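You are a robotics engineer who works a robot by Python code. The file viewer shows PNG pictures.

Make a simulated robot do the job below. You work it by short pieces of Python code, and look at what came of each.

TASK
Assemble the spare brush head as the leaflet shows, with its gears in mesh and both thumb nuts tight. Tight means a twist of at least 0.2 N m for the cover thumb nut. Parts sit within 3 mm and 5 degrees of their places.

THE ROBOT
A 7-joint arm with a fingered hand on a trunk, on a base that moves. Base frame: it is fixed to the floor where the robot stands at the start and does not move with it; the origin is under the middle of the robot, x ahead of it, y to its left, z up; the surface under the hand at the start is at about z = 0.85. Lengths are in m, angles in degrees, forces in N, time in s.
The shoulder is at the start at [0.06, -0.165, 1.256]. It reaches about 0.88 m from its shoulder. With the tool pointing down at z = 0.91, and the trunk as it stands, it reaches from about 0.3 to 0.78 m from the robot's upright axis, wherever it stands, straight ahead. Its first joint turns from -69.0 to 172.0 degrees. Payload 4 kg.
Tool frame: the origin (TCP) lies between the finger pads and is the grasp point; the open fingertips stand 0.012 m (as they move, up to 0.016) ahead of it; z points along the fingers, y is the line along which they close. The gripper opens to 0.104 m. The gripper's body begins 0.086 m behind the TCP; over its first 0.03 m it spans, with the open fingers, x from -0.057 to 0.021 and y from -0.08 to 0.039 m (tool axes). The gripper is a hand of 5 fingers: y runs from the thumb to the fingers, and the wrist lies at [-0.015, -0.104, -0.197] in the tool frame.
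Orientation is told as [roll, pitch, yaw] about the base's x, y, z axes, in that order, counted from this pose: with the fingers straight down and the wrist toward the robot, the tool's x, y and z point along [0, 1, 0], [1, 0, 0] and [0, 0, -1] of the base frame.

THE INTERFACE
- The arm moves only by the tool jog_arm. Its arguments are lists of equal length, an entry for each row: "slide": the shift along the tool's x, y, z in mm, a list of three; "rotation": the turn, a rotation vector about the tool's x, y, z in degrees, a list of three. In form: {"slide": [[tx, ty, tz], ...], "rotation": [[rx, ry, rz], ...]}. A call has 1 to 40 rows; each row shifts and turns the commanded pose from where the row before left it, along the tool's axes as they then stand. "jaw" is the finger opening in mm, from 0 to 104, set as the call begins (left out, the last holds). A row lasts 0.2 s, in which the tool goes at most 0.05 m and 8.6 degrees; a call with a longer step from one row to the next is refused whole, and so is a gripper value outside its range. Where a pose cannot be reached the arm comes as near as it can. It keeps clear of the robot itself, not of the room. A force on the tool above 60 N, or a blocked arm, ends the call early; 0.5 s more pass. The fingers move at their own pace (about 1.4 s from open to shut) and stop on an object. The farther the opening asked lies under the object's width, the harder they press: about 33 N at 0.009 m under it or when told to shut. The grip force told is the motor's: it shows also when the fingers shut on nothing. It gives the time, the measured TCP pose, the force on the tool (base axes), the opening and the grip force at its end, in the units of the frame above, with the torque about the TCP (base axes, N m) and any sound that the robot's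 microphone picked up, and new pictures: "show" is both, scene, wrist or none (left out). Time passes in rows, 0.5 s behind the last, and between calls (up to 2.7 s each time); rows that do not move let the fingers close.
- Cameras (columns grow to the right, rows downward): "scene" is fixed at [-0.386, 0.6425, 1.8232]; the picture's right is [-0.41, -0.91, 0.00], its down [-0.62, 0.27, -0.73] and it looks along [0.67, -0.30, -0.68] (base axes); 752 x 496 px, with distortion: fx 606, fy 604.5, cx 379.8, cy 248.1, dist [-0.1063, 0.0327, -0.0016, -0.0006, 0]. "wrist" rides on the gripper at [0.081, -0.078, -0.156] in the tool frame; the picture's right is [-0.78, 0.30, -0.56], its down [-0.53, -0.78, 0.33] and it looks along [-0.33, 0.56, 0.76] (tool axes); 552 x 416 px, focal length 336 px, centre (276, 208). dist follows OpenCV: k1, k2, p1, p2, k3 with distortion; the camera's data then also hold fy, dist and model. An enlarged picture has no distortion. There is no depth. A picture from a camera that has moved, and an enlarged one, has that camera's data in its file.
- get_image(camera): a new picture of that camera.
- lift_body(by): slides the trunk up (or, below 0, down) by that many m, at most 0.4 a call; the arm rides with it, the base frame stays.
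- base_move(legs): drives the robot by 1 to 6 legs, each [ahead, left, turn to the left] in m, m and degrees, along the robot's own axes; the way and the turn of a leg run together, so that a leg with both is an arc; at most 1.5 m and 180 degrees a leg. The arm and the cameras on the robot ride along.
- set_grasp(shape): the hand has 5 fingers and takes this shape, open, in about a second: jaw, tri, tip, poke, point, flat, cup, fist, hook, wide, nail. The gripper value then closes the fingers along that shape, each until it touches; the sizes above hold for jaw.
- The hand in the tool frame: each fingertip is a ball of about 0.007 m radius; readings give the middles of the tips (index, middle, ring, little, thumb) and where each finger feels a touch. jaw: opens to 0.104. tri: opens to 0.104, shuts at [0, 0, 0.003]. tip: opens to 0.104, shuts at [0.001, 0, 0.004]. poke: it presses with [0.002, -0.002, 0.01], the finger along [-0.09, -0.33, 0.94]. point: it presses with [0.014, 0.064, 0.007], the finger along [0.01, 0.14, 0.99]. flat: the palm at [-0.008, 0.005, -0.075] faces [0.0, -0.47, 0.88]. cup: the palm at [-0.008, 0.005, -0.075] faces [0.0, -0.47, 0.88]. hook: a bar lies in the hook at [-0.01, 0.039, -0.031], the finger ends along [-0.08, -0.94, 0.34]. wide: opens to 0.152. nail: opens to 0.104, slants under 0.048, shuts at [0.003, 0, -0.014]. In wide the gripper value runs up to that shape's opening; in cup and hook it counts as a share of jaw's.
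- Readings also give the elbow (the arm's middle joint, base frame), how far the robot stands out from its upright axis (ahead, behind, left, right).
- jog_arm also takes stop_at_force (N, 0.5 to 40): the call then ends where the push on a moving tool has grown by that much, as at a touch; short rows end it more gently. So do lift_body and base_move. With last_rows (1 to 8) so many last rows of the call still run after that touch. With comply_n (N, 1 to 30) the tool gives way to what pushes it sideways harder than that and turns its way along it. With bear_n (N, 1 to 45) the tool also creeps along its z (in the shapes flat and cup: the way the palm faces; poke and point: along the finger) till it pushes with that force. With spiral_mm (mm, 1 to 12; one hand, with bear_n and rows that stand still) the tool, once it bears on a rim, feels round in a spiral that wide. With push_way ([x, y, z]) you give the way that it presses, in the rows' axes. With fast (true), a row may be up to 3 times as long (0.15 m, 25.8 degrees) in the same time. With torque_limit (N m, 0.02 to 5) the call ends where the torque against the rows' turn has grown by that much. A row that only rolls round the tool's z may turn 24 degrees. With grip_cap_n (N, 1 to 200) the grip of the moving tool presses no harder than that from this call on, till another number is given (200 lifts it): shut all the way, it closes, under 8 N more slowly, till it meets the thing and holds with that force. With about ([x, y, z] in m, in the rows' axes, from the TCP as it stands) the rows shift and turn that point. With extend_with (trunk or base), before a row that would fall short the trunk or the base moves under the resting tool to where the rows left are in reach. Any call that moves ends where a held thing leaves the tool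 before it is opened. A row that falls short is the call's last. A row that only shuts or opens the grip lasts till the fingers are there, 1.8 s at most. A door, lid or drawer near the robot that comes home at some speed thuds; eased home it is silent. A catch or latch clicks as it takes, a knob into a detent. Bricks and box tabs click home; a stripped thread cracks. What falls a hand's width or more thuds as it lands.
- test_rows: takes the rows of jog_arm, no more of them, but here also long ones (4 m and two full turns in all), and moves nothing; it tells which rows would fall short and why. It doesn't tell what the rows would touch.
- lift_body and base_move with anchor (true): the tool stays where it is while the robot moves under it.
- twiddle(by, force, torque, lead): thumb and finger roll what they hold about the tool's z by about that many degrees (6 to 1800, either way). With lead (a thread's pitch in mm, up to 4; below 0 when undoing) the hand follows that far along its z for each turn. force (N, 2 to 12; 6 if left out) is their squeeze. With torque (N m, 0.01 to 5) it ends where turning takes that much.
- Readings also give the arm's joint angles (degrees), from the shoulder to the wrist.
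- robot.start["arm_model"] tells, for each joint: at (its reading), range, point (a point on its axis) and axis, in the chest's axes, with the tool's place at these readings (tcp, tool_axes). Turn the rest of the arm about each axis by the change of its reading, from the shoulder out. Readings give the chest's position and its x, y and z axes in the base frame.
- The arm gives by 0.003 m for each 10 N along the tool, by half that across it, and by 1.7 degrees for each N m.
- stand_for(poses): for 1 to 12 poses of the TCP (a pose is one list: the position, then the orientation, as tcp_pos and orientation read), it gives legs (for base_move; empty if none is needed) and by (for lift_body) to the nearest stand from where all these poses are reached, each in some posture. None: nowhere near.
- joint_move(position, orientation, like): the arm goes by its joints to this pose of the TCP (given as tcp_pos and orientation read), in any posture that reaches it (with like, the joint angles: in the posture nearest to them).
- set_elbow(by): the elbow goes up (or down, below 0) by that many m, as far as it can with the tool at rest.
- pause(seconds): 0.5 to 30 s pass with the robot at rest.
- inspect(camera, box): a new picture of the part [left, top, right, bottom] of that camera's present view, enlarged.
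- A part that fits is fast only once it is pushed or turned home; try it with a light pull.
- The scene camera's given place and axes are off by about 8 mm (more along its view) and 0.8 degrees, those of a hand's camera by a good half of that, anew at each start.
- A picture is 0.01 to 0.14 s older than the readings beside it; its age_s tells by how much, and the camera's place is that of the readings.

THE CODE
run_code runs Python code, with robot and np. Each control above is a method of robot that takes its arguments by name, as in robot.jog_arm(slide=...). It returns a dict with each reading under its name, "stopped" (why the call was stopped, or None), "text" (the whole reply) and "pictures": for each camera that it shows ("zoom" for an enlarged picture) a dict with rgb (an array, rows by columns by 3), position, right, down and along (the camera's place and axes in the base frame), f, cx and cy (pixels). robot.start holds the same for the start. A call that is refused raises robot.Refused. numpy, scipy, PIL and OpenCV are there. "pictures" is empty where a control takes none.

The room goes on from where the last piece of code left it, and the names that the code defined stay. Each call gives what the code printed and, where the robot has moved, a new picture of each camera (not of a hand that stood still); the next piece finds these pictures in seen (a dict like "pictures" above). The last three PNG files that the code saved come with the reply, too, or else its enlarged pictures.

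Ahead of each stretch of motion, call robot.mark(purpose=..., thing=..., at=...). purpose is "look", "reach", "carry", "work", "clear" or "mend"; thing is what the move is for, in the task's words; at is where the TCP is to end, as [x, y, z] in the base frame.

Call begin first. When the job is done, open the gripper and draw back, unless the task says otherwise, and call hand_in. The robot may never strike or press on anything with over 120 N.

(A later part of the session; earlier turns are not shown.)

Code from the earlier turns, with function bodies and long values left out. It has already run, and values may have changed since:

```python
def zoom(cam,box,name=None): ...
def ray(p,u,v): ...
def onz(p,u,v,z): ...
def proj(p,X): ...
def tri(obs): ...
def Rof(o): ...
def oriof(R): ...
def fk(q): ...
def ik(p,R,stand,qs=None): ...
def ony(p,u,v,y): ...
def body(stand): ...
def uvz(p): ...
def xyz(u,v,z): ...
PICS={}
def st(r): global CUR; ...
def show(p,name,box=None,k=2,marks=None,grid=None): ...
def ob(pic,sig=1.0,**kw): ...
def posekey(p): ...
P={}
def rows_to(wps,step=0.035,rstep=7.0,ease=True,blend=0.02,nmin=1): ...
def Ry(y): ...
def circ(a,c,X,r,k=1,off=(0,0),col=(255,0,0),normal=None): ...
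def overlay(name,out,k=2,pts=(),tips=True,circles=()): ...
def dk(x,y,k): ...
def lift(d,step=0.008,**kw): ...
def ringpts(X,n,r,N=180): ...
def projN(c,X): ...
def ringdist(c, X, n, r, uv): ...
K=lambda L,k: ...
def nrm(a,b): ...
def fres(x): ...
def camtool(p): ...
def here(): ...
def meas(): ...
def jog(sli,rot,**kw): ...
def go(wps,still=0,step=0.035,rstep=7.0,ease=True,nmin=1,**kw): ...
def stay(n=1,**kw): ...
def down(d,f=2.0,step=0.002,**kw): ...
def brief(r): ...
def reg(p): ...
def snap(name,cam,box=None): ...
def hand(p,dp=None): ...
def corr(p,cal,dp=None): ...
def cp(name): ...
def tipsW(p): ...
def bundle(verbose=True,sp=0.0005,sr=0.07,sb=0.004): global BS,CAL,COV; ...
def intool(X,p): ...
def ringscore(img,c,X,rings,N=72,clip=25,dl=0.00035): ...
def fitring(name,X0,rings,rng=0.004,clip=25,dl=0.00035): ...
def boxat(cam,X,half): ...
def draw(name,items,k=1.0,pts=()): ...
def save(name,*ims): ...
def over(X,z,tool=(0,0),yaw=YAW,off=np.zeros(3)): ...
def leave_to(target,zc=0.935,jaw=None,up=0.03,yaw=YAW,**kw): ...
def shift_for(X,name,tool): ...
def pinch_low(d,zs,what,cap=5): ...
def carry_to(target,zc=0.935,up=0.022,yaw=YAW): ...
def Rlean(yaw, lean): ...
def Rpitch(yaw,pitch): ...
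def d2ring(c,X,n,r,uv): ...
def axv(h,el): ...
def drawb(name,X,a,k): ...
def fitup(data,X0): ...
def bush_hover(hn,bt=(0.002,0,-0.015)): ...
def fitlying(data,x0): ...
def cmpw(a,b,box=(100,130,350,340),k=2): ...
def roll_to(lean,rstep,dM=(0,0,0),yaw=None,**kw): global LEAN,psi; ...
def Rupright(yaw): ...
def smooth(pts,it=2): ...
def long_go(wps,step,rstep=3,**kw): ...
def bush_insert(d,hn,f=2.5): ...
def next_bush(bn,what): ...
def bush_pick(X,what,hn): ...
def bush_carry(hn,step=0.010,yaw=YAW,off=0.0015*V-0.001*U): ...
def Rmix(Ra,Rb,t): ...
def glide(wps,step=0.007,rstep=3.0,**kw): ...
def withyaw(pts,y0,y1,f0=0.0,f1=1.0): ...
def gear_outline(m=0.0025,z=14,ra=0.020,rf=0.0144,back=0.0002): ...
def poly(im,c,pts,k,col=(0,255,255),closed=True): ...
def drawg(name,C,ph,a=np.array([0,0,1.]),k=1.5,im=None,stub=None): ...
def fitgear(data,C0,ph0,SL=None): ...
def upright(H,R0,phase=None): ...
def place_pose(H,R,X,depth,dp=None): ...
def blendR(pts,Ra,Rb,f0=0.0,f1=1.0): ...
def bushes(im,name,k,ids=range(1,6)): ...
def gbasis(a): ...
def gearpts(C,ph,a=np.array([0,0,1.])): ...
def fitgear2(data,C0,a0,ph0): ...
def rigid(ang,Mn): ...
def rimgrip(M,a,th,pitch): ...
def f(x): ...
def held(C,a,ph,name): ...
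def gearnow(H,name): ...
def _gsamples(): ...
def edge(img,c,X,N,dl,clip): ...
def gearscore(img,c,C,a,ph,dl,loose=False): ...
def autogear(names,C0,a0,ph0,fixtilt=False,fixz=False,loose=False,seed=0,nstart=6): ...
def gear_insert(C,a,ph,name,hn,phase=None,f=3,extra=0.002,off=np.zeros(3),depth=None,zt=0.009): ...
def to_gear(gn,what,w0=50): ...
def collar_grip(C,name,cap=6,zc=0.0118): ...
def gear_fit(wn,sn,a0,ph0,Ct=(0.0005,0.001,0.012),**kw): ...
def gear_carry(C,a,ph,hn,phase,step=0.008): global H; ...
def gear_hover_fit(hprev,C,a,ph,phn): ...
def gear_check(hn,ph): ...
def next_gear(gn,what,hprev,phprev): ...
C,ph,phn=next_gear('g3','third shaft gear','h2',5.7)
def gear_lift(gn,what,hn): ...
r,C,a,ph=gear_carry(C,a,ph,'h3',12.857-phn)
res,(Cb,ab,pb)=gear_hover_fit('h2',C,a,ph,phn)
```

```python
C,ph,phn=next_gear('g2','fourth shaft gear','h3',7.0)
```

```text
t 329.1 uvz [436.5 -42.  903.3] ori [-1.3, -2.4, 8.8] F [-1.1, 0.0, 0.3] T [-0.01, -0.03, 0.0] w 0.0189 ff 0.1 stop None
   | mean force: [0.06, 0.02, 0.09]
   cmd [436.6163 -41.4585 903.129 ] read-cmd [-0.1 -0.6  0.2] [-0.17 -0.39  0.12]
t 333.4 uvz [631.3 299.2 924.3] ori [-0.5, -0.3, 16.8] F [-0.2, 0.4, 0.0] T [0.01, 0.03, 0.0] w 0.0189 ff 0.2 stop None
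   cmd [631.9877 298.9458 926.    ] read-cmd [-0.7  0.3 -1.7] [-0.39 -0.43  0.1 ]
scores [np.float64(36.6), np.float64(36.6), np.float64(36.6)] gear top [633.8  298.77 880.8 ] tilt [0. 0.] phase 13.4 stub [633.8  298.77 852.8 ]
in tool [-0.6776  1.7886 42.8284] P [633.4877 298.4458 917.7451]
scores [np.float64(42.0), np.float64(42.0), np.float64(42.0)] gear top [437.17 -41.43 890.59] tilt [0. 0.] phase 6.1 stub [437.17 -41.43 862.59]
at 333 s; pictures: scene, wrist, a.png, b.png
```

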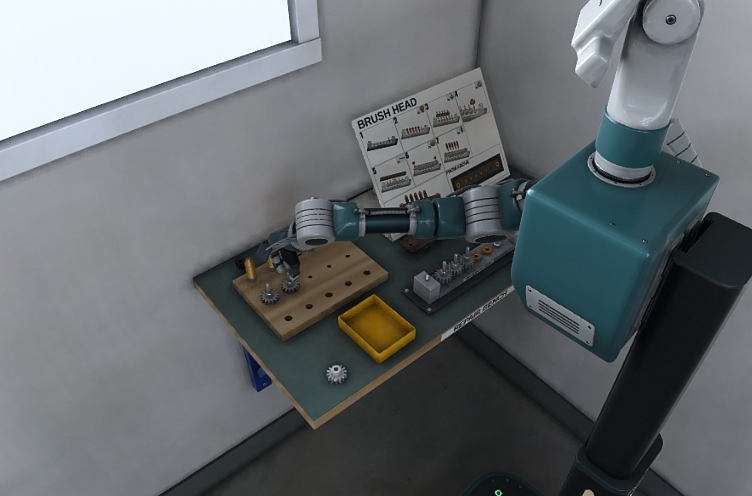

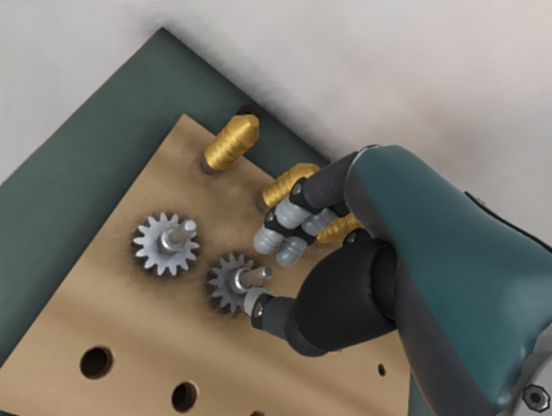

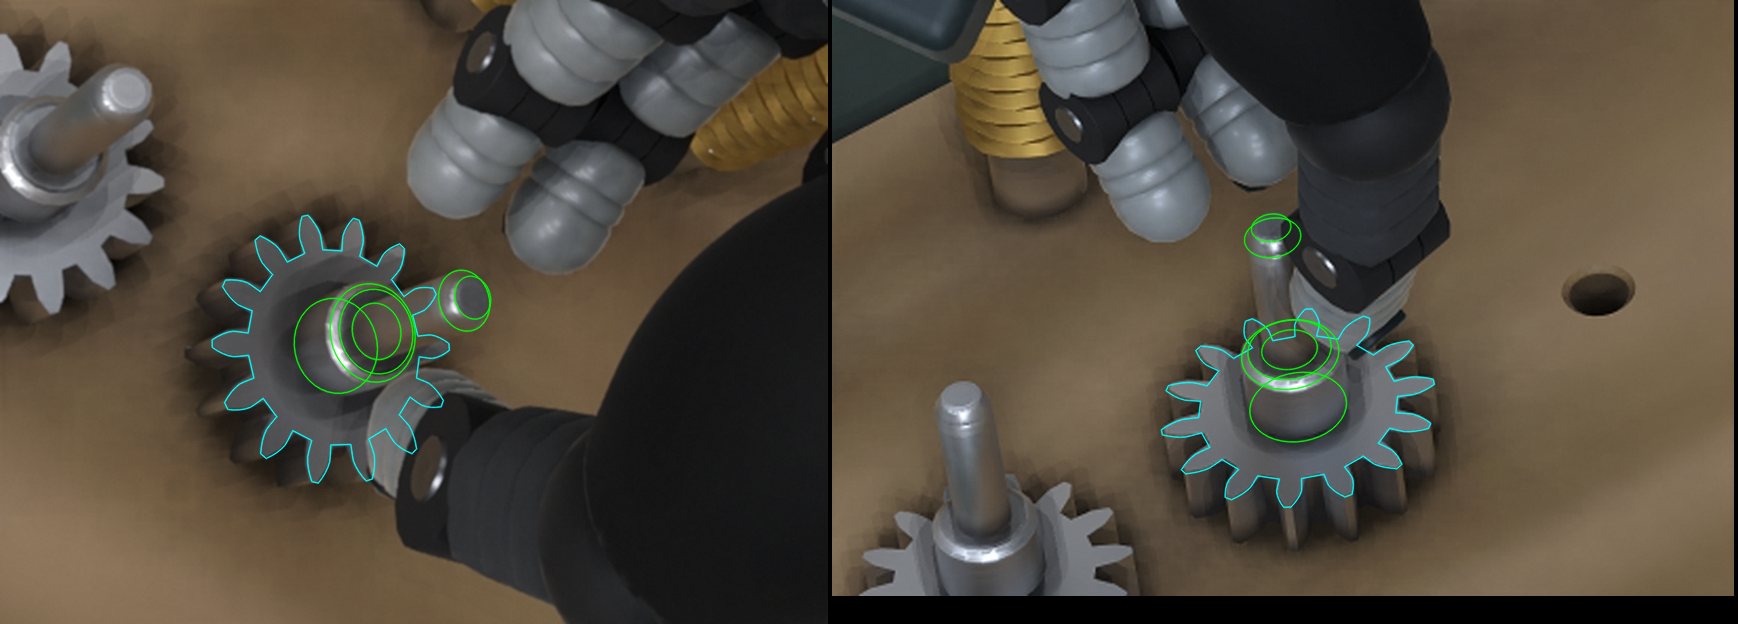

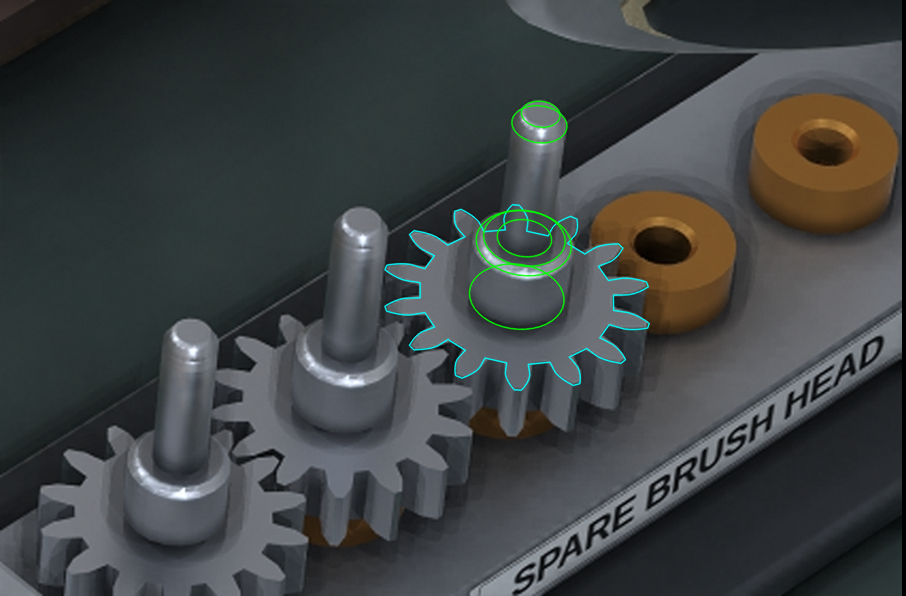

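```python
r=collar_grip(C,'wg',zc=0.0110)
ft=np.array(r['fingertips']);gap=(ft[0,1]+ft[1,1])/2-ft[4,1];print(gap)
if 0.019<gap<0.026: C,a,ph=gear_lift('g2','fourth shaft gear','h4')
```

```text
move [  0.6669  -0.9425 -31.8184]
t 334.6 uvz [633.3 299.  896.5] ori [-0.5, -0.3, 16.8] F [-0.2, 0.0, 0.1] T [0.02, -0.01, 0.01] w 0.0189 ff 0.0 stop None
   cmd [632.6546 298.0033 899.1816] read-cmd [ 0.7  1.  -2.7] [-0.39 -0.43  0.1 ]
t 335.9 uvz [633.  297.8 895.1] ori [-0.5, -0.3, 16.8] F [0.5, 0.0, -0.5] T [0.0, -0.01, -0.01] w 0.0204 ff 0.0 stop stopped in row 3: the force on the tool changed by as much as was asked; the commanded pose now lies on the row's line, as far along as the tool got
   | touch: [-, [-0.0109, 0.0154, 0.0116], -, -, -]
   cmd [632.6546 298.0033 895.0982] read-cmd [ 0.3 -0.2  0. ] [-0.39 -0.43  0.1 ]
t 337.2 uvz [632.7 298.  895.3] ori [-0.6, -0.3, 16.7] F [-1.2, 0.1, 1.2] T [0.02, -0.02, 0.0] w 0.0076 ff 4.7 stop None
   | mean force: [-0.24, -0.39, 1.21]
   | touch: [[0.0057, 0.0097, 0.0065], [-0.004, 0.006, 0.0033], -, -, [0.0011, -0.0072, 0.0031]]
   cmd [632.6546 298.0033 895.0982] read-cmd [0.1 0.  0.2] [-0.49 -0.46 -0.  ]
[[0.0078, 0.0104, 0.0045], [-0.0081, 0.0093, 0.0038], [-0.025, -0.0069, -0.0601], [-0.0356, -0.0073, -0.0664], [0.0002, -0.0134, 0.0031]]
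0.02325
t 339.0 uvz [632.4 298.4 924.6] ori [-0.5, -0.2, 16.7] F [-0.7, 0.3, -0.9] T [0.02, 0.02, 0.02] w 0.0079 ff 6.6 stop None
   | touch: [[0.0054, 0.0063, 0.0031], [-0.0053, 0.0059, 0.0029], -, -, [0.0003, -0.0066, 0.0033]]
   cmd [632.6546 298.0033 924.0982] read-cmd [-0.2  0.4  0.5] [-0.42 -0.34 -0.  ]
[[0.0078, 0.0104, 0.0045], [-0.0093, 0.0089, 0.0034], [-0.0249, -0.0045, -0.0656], [-0.037, -0.0046, -0.0703], [-0.0008, -0.0122, 0.0034]]
scores [np.float64(61.4), np.float64(61.4), np.float64(61.3), np.float64(53.3)] gear top [632.94 299.17 911.43] tilt [0.9 1. ] phase 14.3 stub [632.51 298.68 883.44]
in tool [ 0.9257  1.0395 11.9967]
at 339 s; pictures: scene, wrist, a.png, b.png
```

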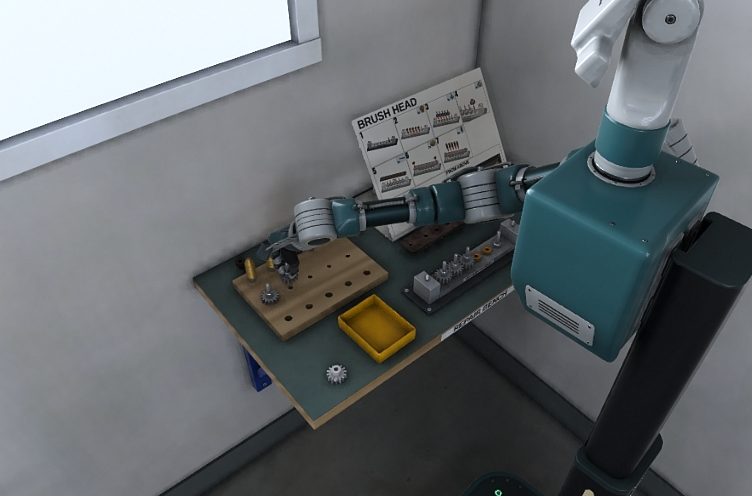

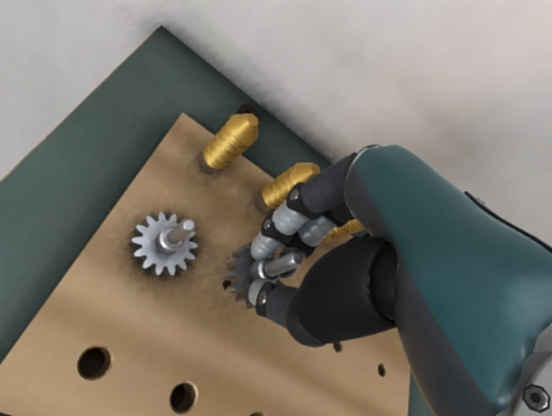

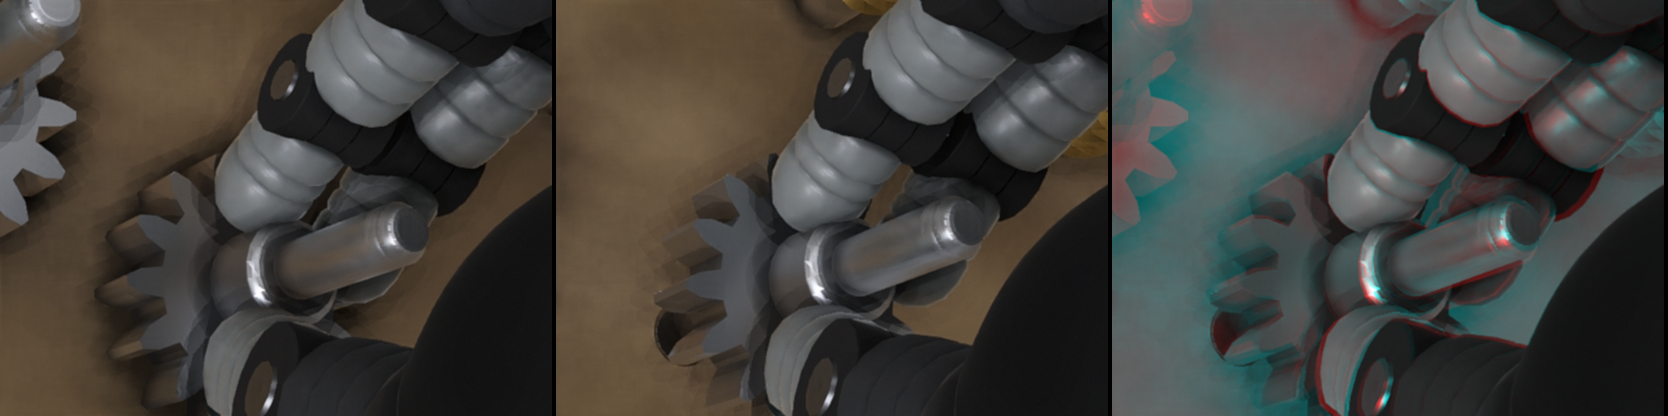

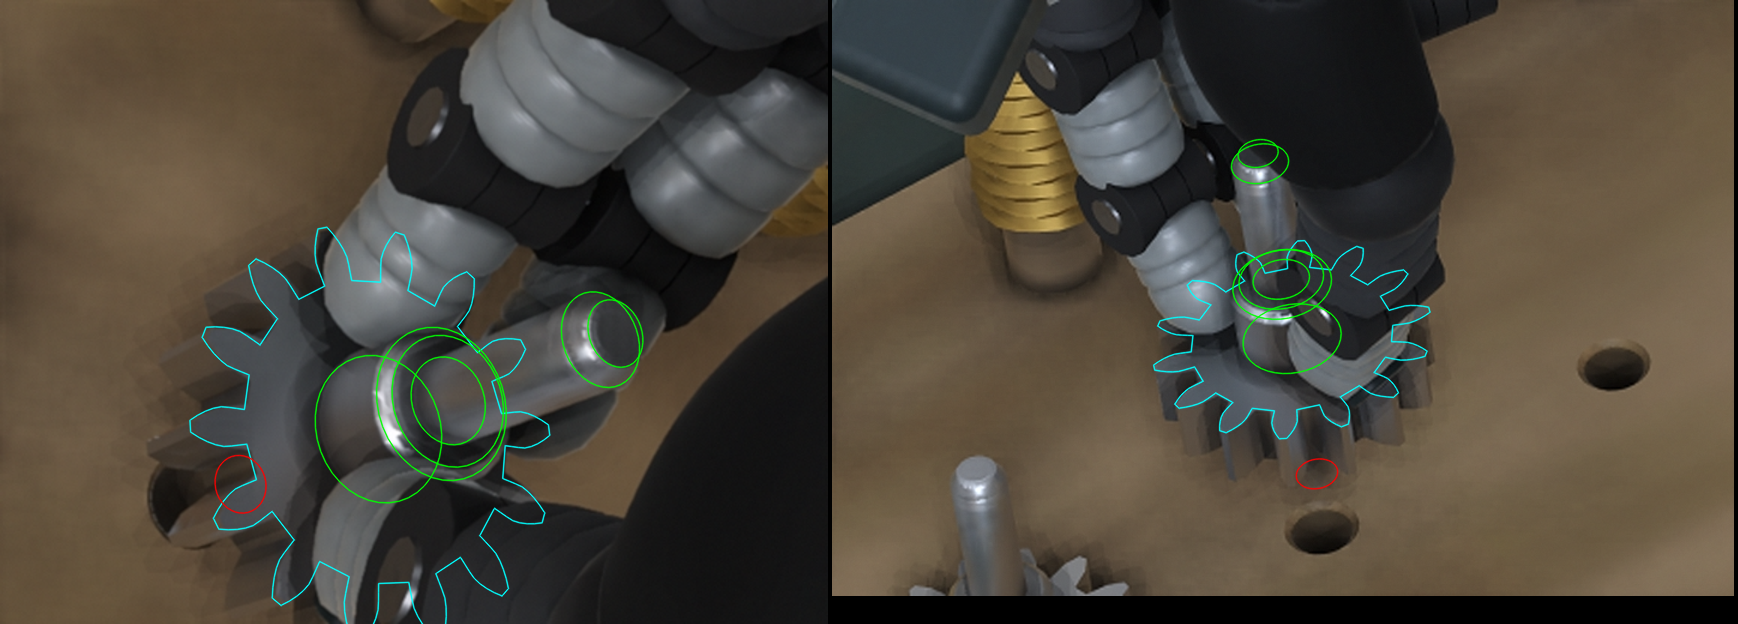

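```python
r,C,a,ph=gear_carry(C,a,ph,'h4',12.857-phn,step=0.009)
res,(Cb,ab,pb)=gear_hover_fit('h3',C,a,ph,phn)
print(uvz(P['h3'])*1000,uvz(P['h4'])*1000)
```

```text
target [435.981  -75.819  926.5664] [ 0.9578 -0.8145  9.1593]
t 344.7 uvz [555.2  95.5 927.7] ori [0.3, -1.0, 12.7] F [0.5, 0.4, -1.3] T [-0.02, -0.02, -0.02] w 0.0072 ff 6.1 stop None
   | touch: [[0.006, 0.0065, 0.0043], [-0.0036, 0.0059, 0.004], -, -, [0.002, -0.0061, 0.0031]]
   cmd [555.475   98.594  928.5664] read-cmd [-0.3 -3.1 -0.9] [-0.1  -0.57  0.18]
t 350.5 uvz [435.7 -76.9 924.9] ori [0.3, -1.2, 9.6] F [-0.3, 1.2, -0.6] T [0.01, 0.0, 0.01] w 0.0068 ff 6.1 stop None
   | touch: [[0.006, 0.0067, 0.0048], [-0.0054, 0.0064, 0.0044], -, -, [0.001, -0.006, 0.0032]]
   cmd [435.981  -75.819  926.5664] read-cmd [-0.3 -1.1 -1.7] [-0.59 -0.49  0.43]
carried [437.6885 -76.3419 884.1561] [-0.0512  0.2061] 7.233621911620351
['wg'] neighbour
scores [np.float64(40.8), np.float64(29.9)] gear top [436.57 -41.53 890.59] tilt [0. 0.] phase 6.4 stub [436.57 -41.53 862.59]
['wg'] held
scores [np.float64(32.2), np.float64(30.0), np.float64(23.1)] gear top [437.63 -75.85 912.16] tilt [ 0.9 -2.5] phase 8.0 stub [437.17 -74.64 884.19]
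['sg'] neighbour
scores [np.float64(40.2), np.float64(40.2)] gear top [437.28 -41.71 890.59] tilt [0. 0.] phase 6.4 stub [437.28 -41.71 862.59]
['sg'] held
scores [np.float64(31.3), np.float64(29.6), np.float64(22.4)] gear top [438.78 -76.97 912.16] tilt [-0.3 -0.2] phase 7.0 stub [438.95 -76.86 884.16]
both
scores [np.float64(59.5), np.float64(58.8), np.float64(49.6)] gear top [437.9  -75.95 912.16] tilt [-0.6 -0.6] phase 7.8 stub [438.19 -75.65 884.16]
[437.6769 -40.4534 871.5929] [437.6848 -75.4599 871.6019]
at 350 s; pictures: scene, wrist, a.png, b.png
```

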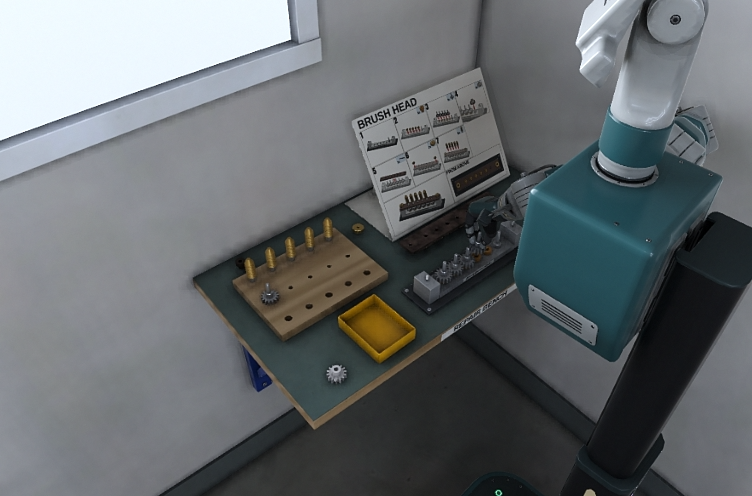

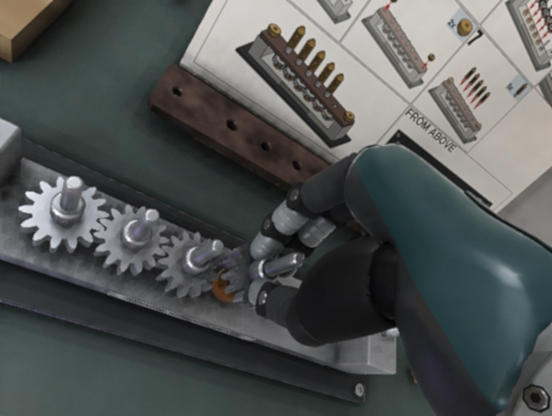

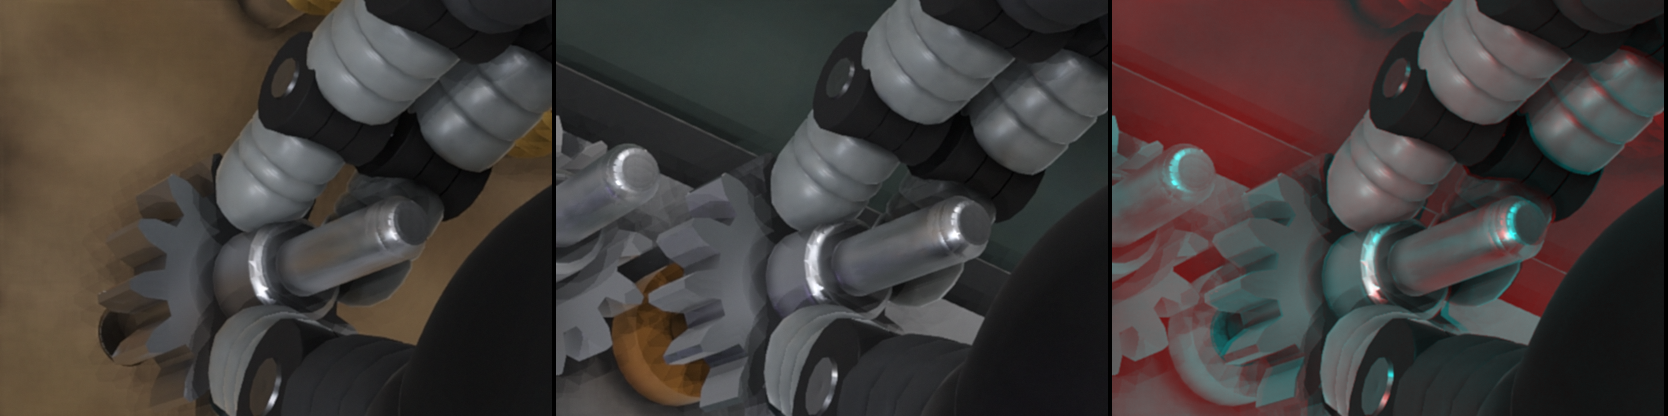

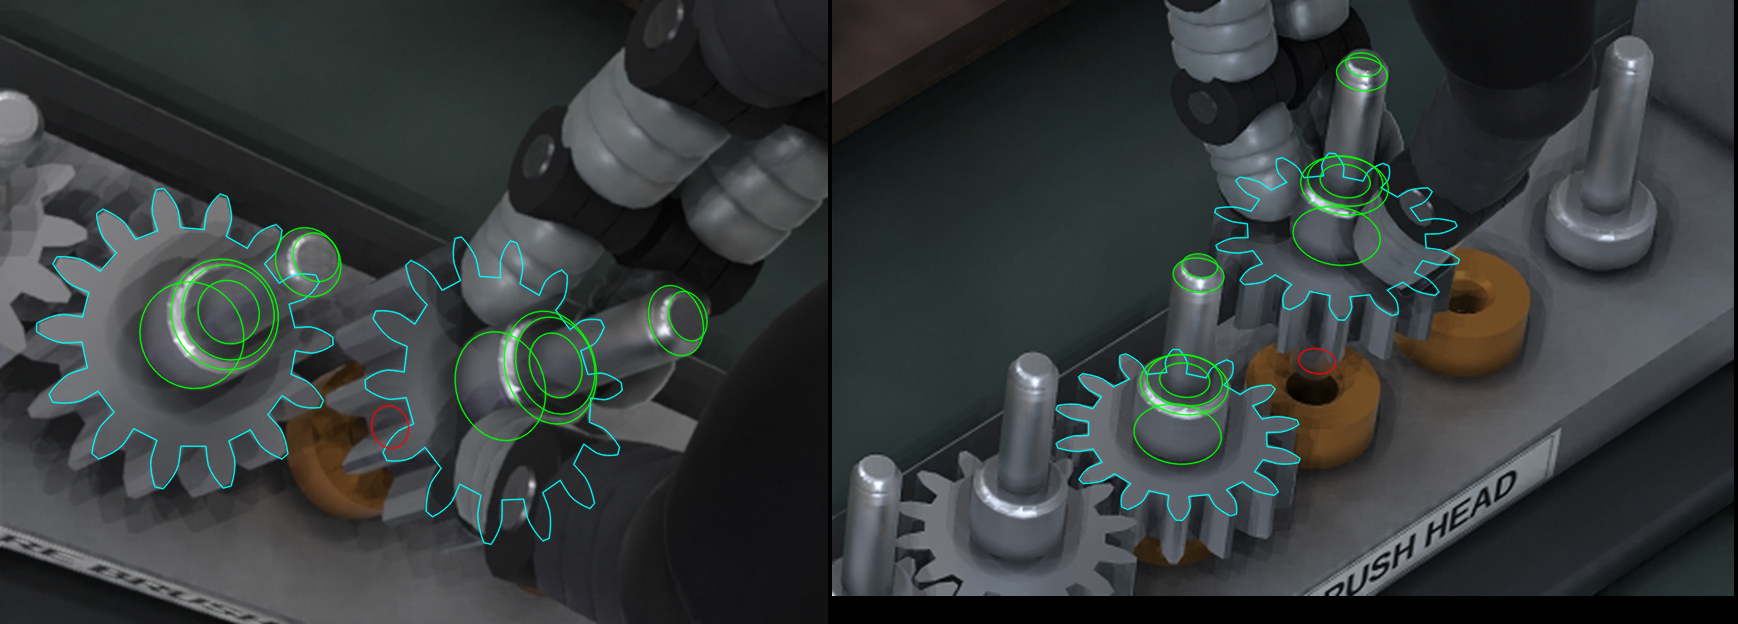

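```python
r=gear_insert(Cb,ab,7.6,'k3','h4',phase=7.4,off=xyz(-0.0003,-0.0003,0),extra=0.003)
gear_check('h4',7.4)
```

```text
turn [-0.8  0.4 -0.2] g0-p [-0.4  0.3 -1. ] end z 902.0 (seated 905.0)
t 353.3 uvz [436.5 -77.1 902.5] ori [0.0, -0.8, 9.3] F [-0.2, -0.4, -0.2] T [-0.01, 0.01, -0.02] w 0.0068 ff 5.8 stop stopped in row 10: the force on the tool changed by as much as was asked; the commanded pose now lies on the row's line, as far along as the tool got
   | touch: [[0.0056, 0.007, 0.0041], [-0.0046, 0.0057, 0.0041], -, -, [0.0011, -0.0061, 0.0029]]
   cmd [435.5907 -75.4916 902.5332] read-cmd [ 0.9 -1.6 -0. ] [-0.19 -0.55  0.32]
at 353 s; pictures: scene, wrist, b.png
```

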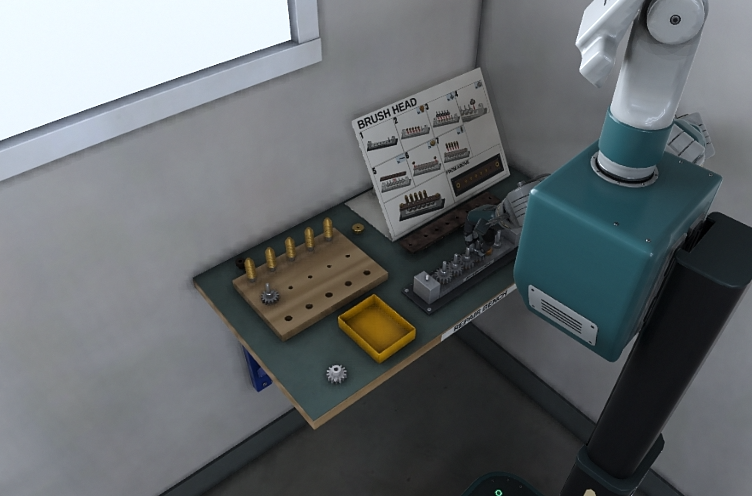

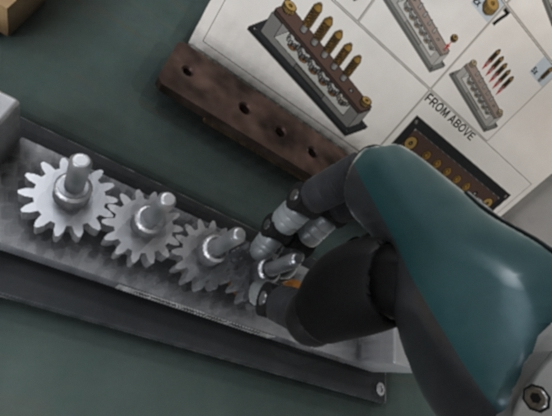

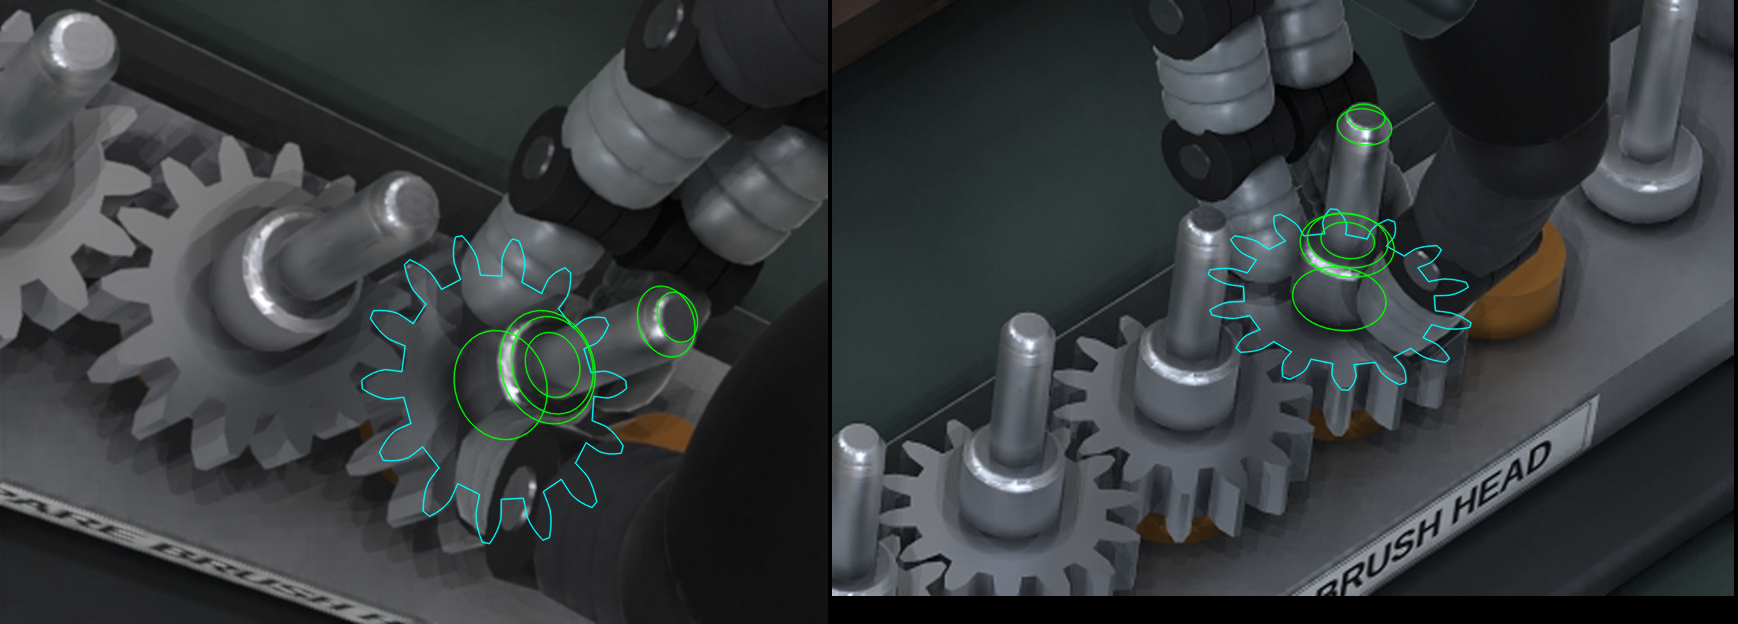

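```python
C,ph,phn=next_gear('g1','fifth shaft gear','h4',7.4)
```

```text
t 354.8 uvz [436.4 -77.2 902.6] ori [0.0, -0.8, 9.3] F [-0.3, 1.0, -0.2] T [-0.01, 0.03, 0.01] w 0.0194 ff 0.2 stop None
   | mean force: [-0.07, 0.09, -0.09]
   cmd [435.5907 -75.4916 902.5332] read-cmd [ 0.8 -1.7  0.1] [-0.19 -0.55  0.32]
t 360.0 uvz [630.9 351.8 924.9] ori [-0.4, -0.1, 16.9] F [-0.1, 0.5, -0.9] T [-0.01, 0.01, 0.01] w 0.0196 ff 0.1 stop None
   cmd [632.1925 351.1027 926.    ] read-cmd [-1.3  0.7 -1.1] [-0.35 -0.21  0.2 ]
scores [np.float64(37.5), np.float64(37.5), np.float64(37.5)] gear top [633.28 350.53 880.8 ] tilt [0. 0.] phase 12.3 stub [633.28 350.53 852.8 ]
in tool [-0.363   1.8152 43.6403] P [633.6925 350.6027 917.7425]
scores [np.float64(40.1), np.float64(40.1), np.float64(40.1)] gear top [437.44 -75.48 890.6 ] tilt [0. 0.] phase 8.0 stub [437.44 -75.48 862.6 ]
at 360 s; pictures: scene, wrist, a.png, b.png
```

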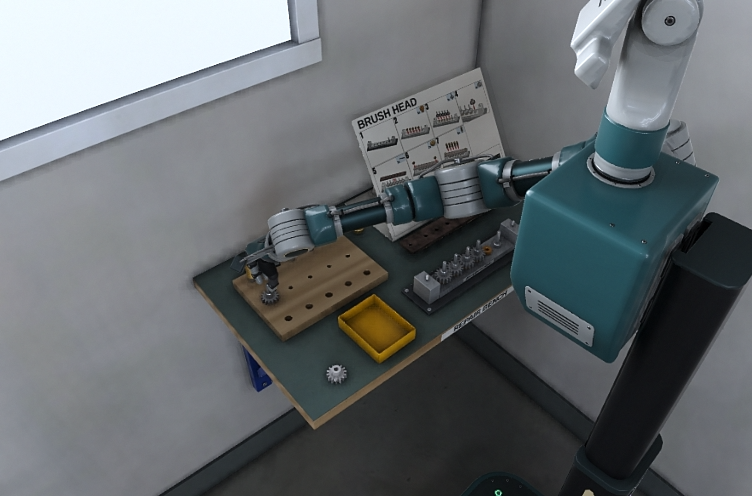

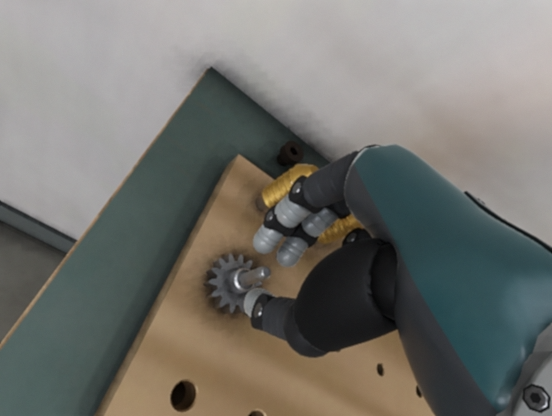

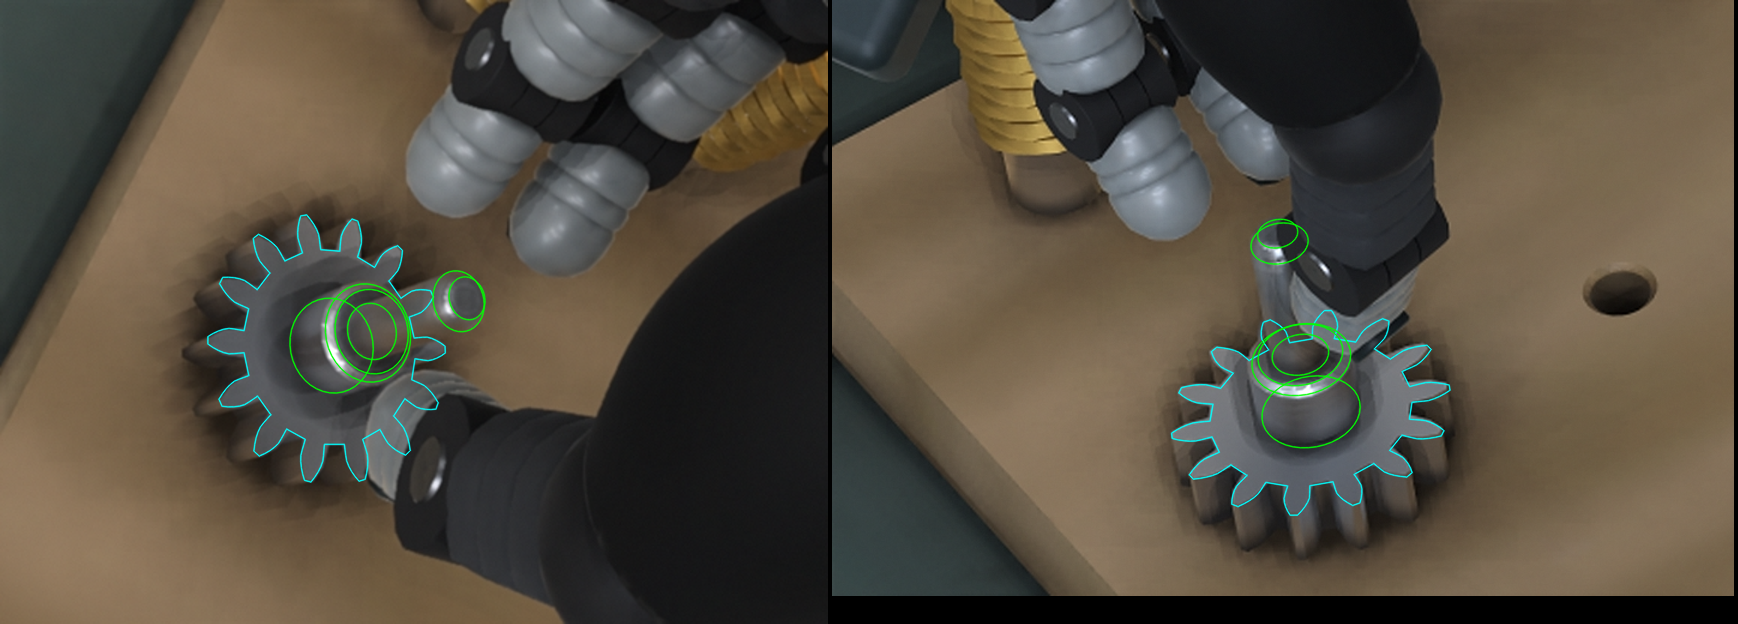

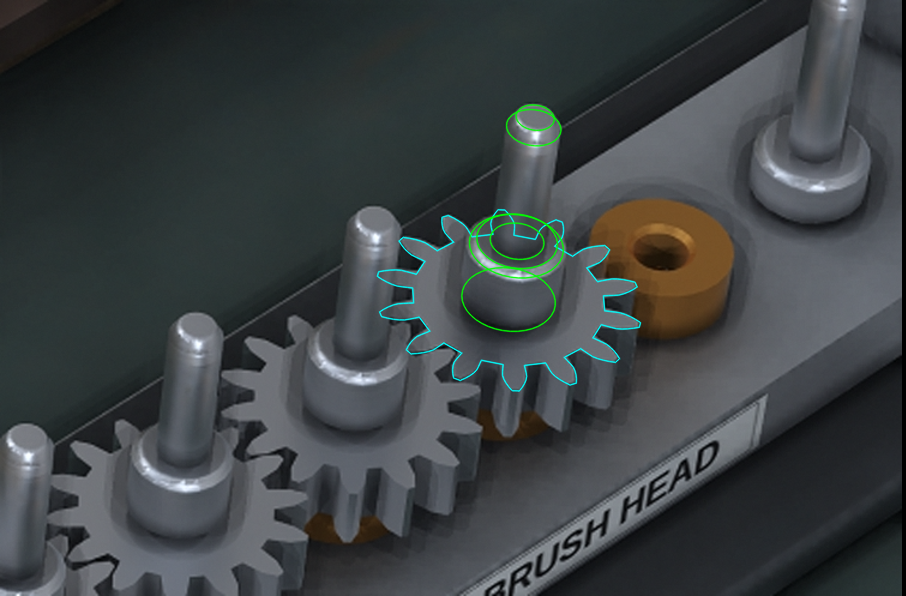

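```python
r=collar_grip(C,'wg',zc=0.0110)
ft=np.array(r['fingertips']);gap=(ft[0,1]+ft[1,1])/2-ft[4,1];print(gap)
if 0.019<gap<0.026: C,a,ph=gear_lift('g1','fifth shaft gear','h5')
snap('sL','scene',boxat('scene',xyz(.392,.354,.865),22));save('c.png',show(PICS['sL'],None,k=1.3))
```

```text
move [  0.5816  -0.6045 -32.6356]
t 361.2 uvz [633.2 349.8 898.5] ori [-0.4, -0.1, 16.9] F [0.0, 0.3, -0.2] T [-0.05, -0.01, -0.01] w 0.0196 ff 0.2 stop None
   cmd [632.7741 350.4982 898.3644] read-cmd [ 0.4 -0.7  0.1] [-0.35 -0.21  0.2 ]
t 362.6 uvz [631.1 349.3 894.8] ori [-0.4, -0.1, 16.9] F [-0.3, 0.3, -0.3] T [-0.02, 0.02, -0.01] w 0.0198 ff 0.1 stop stopped in row 3: the force on the tool changed by as much as was asked; the commanded pose now lies on the row's line, as far along as the tool got
   cmd [632.7741 350.4982 894.7811] read-cmd [-1.7 -1.2  0. ] [-0.35 -0.21  0.2 ]
t 364.1 uvz [631.8 350.1 893.1] ori [-0.4, -0.1, 16.9] F [-1.0, -1.0, 1.2] T [-0.03, 0.0, 0.03] w 0.0078 ff 5.5 stop None
   | mean force: [-0.19, -0.37, 0.39]
   | touch: [[0.0063, 0.0075, 0.0048], [-0.004, 0.006, 0.0023], -, -, [0.0016, -0.0066, 0.0027]]
   cmd [632.7741 350.4982 894.7811] read-cmd [-1.  -0.4 -1.7] [-0.35 -0.21  0.2 ]
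[[0.0089, 0.0115, 0.0036], [-0.009, 0.009, 0.0033], [-0.0249, -0.0062, -0.0626], [-0.0359, -0.0069, -0.0673], [-0.0002, -0.0119, 0.003]]
0.02215
t 366.1 uvz [632.7 350.2 922.5] ori [-0.4, -0.1, 16.9] F [0.8, -0.4, -1.1] T [0.01, -0.01, -0.02] w 0.0078 ff 6.1 stop None
   | touch: [[0.0058, 0.0065, 0.0034], [-0.0043, 0.0056, 0.0048], -, -, [0.0016, -0.0064, 0.0032]]
   cmd [632.7741 350.4982 923.7811] read-cmd [-0.1 -0.3 -1.3] [-0.35 -0.21  0.2 ]
[[0.0089, 0.0115, 0.0036], [-0.0085, 0.0088, 0.0044], [-0.0246, -0.004, -0.0661], [-0.0372, -0.0051, -0.071], [-0.0002, -0.0119, 0.003]]
scores [np.float64(54.1), np.float64(53.9), np.float64(49.8), np.float64(49.4)] gear top [634.4  351.53 910.06] tilt [ 0.9 -0.1] phase 12.3 stub [633.97 351.57 882.06]
in tool [ 1.3551  1.3395 11.9949]
at 366 s; pictures: scene, wrist, a.png, b.png, c.png
```

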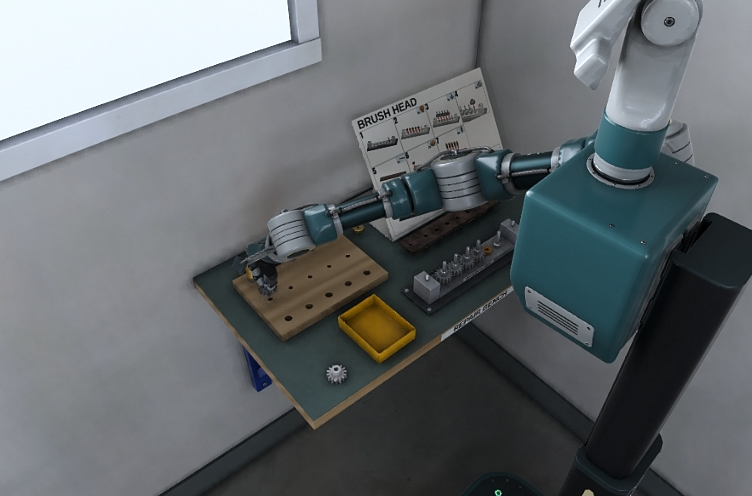

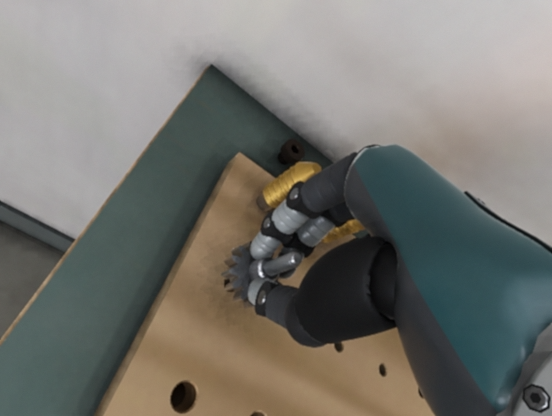

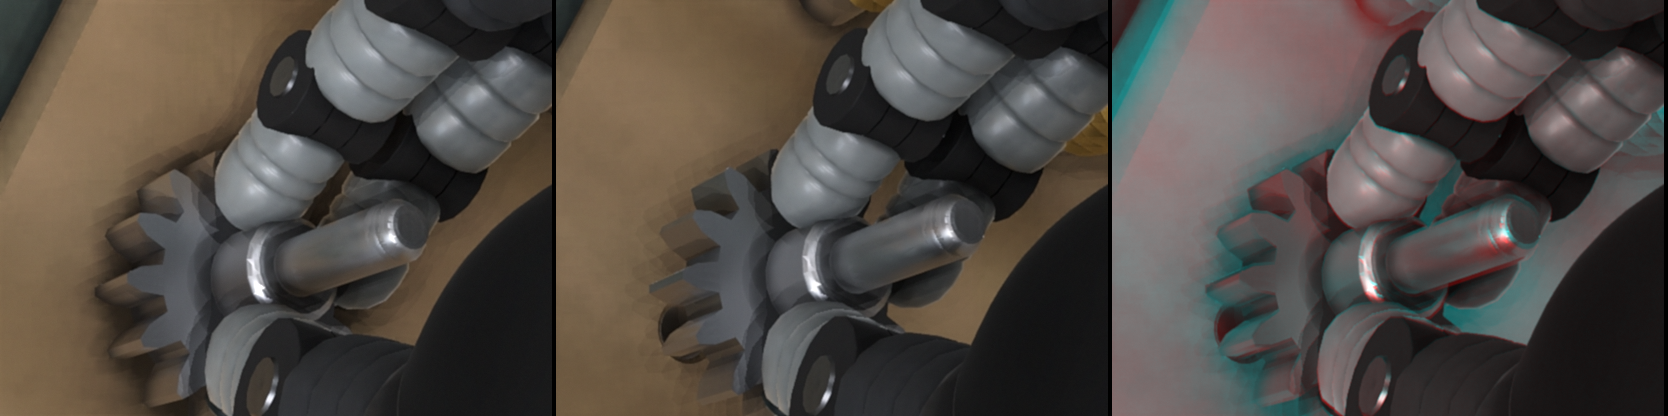

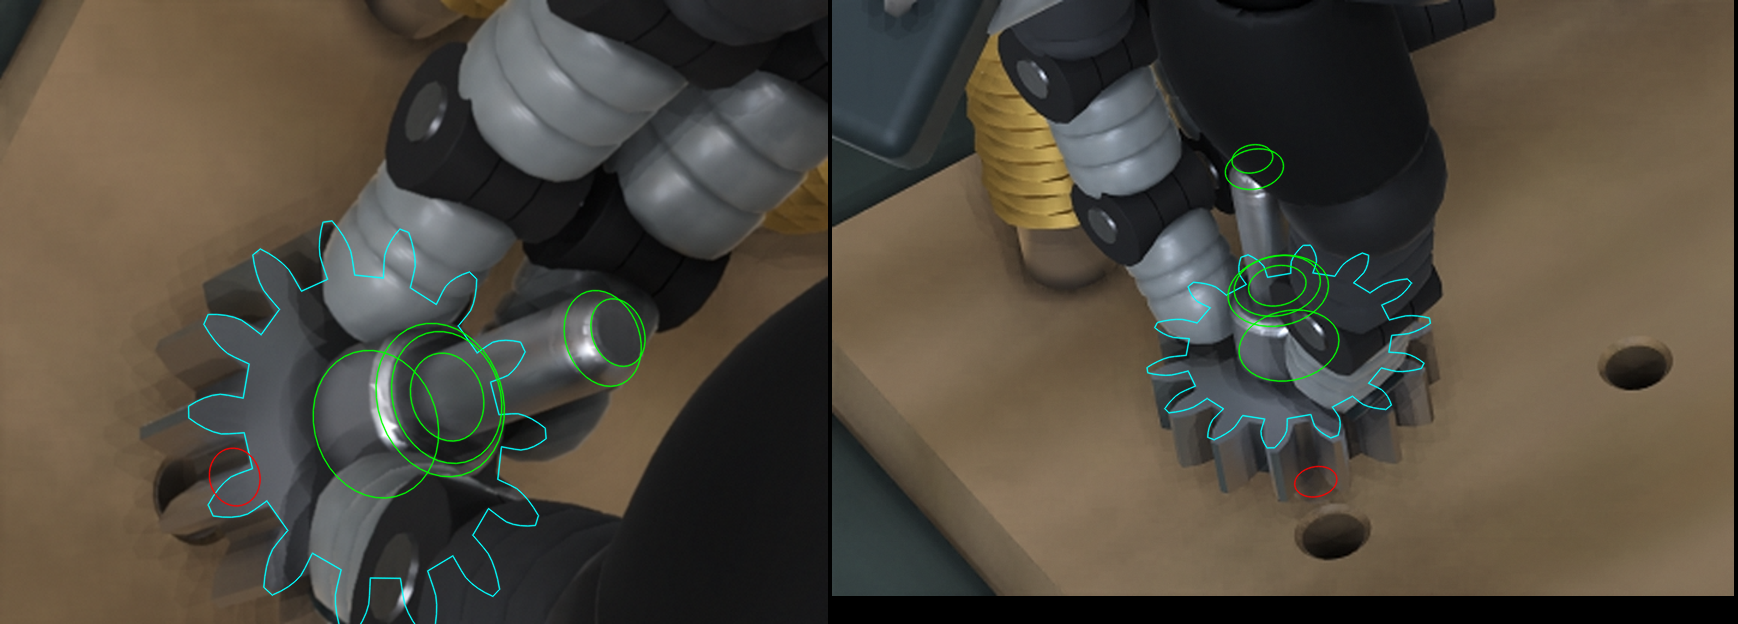

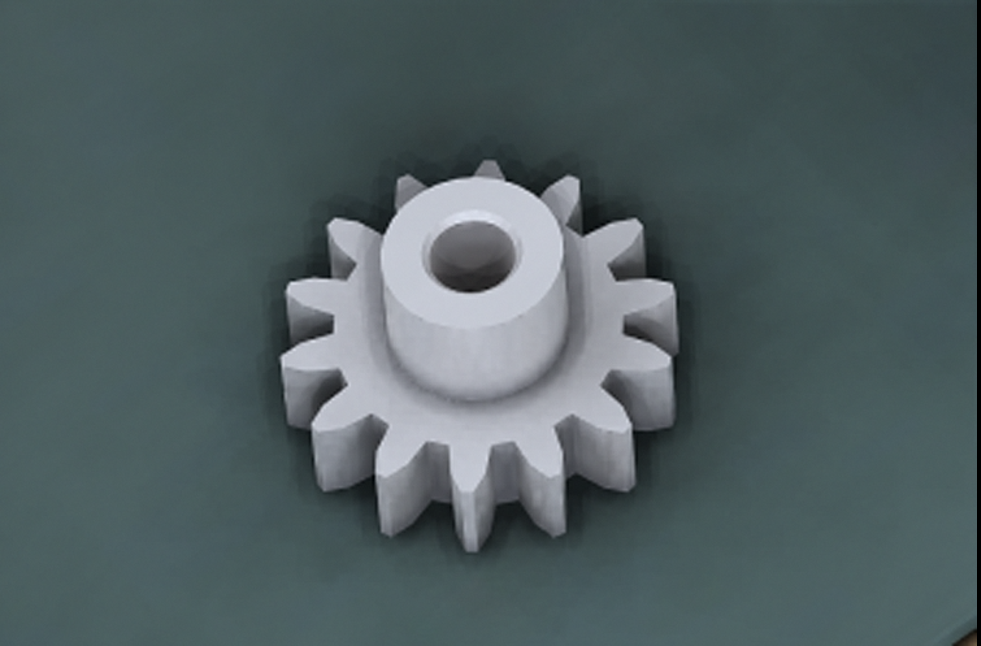

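```python
r,C,a,ph=gear_carry(C,a,ph,'h5',12.857-phn,step=0.009)
res,(Cb,ab,pb)=gear_hover_fit('h4',C,a,ph,phn)
print(uvz(P['h4'])*1000,uvz(P['h5'])*1000)
```

```text
target [ 435.7229 -111.0096  926.5914] [-0.0911 -0.8292  9.2427]
t 373.1 uvz [558.  108.4 928.2] ori [-0.4, -0.9, 12.9] F [0.4, -0.2, -0.7] T [0.03, 0.01, -0.02] w 0.007 ff 5.6 stop None
   | touch: [[0.0059, 0.0071, 0.004], [-0.0039, 0.0065, 0.0039], -, -, [0.001, -0.0062, 0.003]]
   cmd [557.5386 109.8691 928.5914] read-cmd [ 0.5 -1.4 -0.4] [-0.23 -0.5   0.34]
t 379.6 uvz [ 435.7 -111.2  924.5] ori [-0.2, -1.2, 9.4] F [-0.1, 0.5, -1.0] T [-0.02, -0.01, -0.02] w 0.007 ff 5.8 stop None
   | touch: [[0.0064, 0.0066, 0.0045], [-0.0037, 0.0064, 0.0035], -, -, [0.0009, -0.0063, 0.0036]]
   cmd [ 435.7229 -111.0096  926.5914] read-cmd [ 0.  -0.2 -2.1] [-0.05 -0.38  0.16]
carried [ 437.7152 -110.2267  884.4287] [-0.2072 -0.2478] 4.800738428742044
['wg'] neighbour
scores [np.float64(42.4), np.float64(42.4)] gear top [437.45 -76.09 890.6 ] tilt [0. 0.] phase 7.6 stub [437.45 -76.09 862.6 ]
['wg'] held
scores [np.float64(33.1), np.float64(33.1), np.float64(24.8)] gear top [ 437.43 -110.26  912.43] tilt [-0.2 -1.2] phase 7.0 stub [ 437.5  -109.69  884.43]
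['sg'] neighbour
scores [np.float64(38.0), np.float64(38.0)] gear top [437.52 -75.7  890.6 ] tilt [0. 0.] phase 7.3 stub [437.52 -75.7  862.6 ]
['sg'] held
scores [np.float64(33.7), np.float64(32.8), np.float64(24.0)] gear top [ 437.94 -110.15  912.43] tilt [-0.2 -2.3] phase 7.9 stub [ 438.02 -109.04  884.45]
both
scores [np.float64(64.8), np.float64(64.4), np.float64(47.3)] gear top [ 437.63 -110.14  912.43] tilt [-0.2 -1.6] phase 7.4 stub [ 437.71 -109.34  884.44]
[437.6848 -75.4599 871.6019] [ 437.7188 -110.4575  871.6112]
at 380 s; pictures: scene, wrist, a.png, b.png
```

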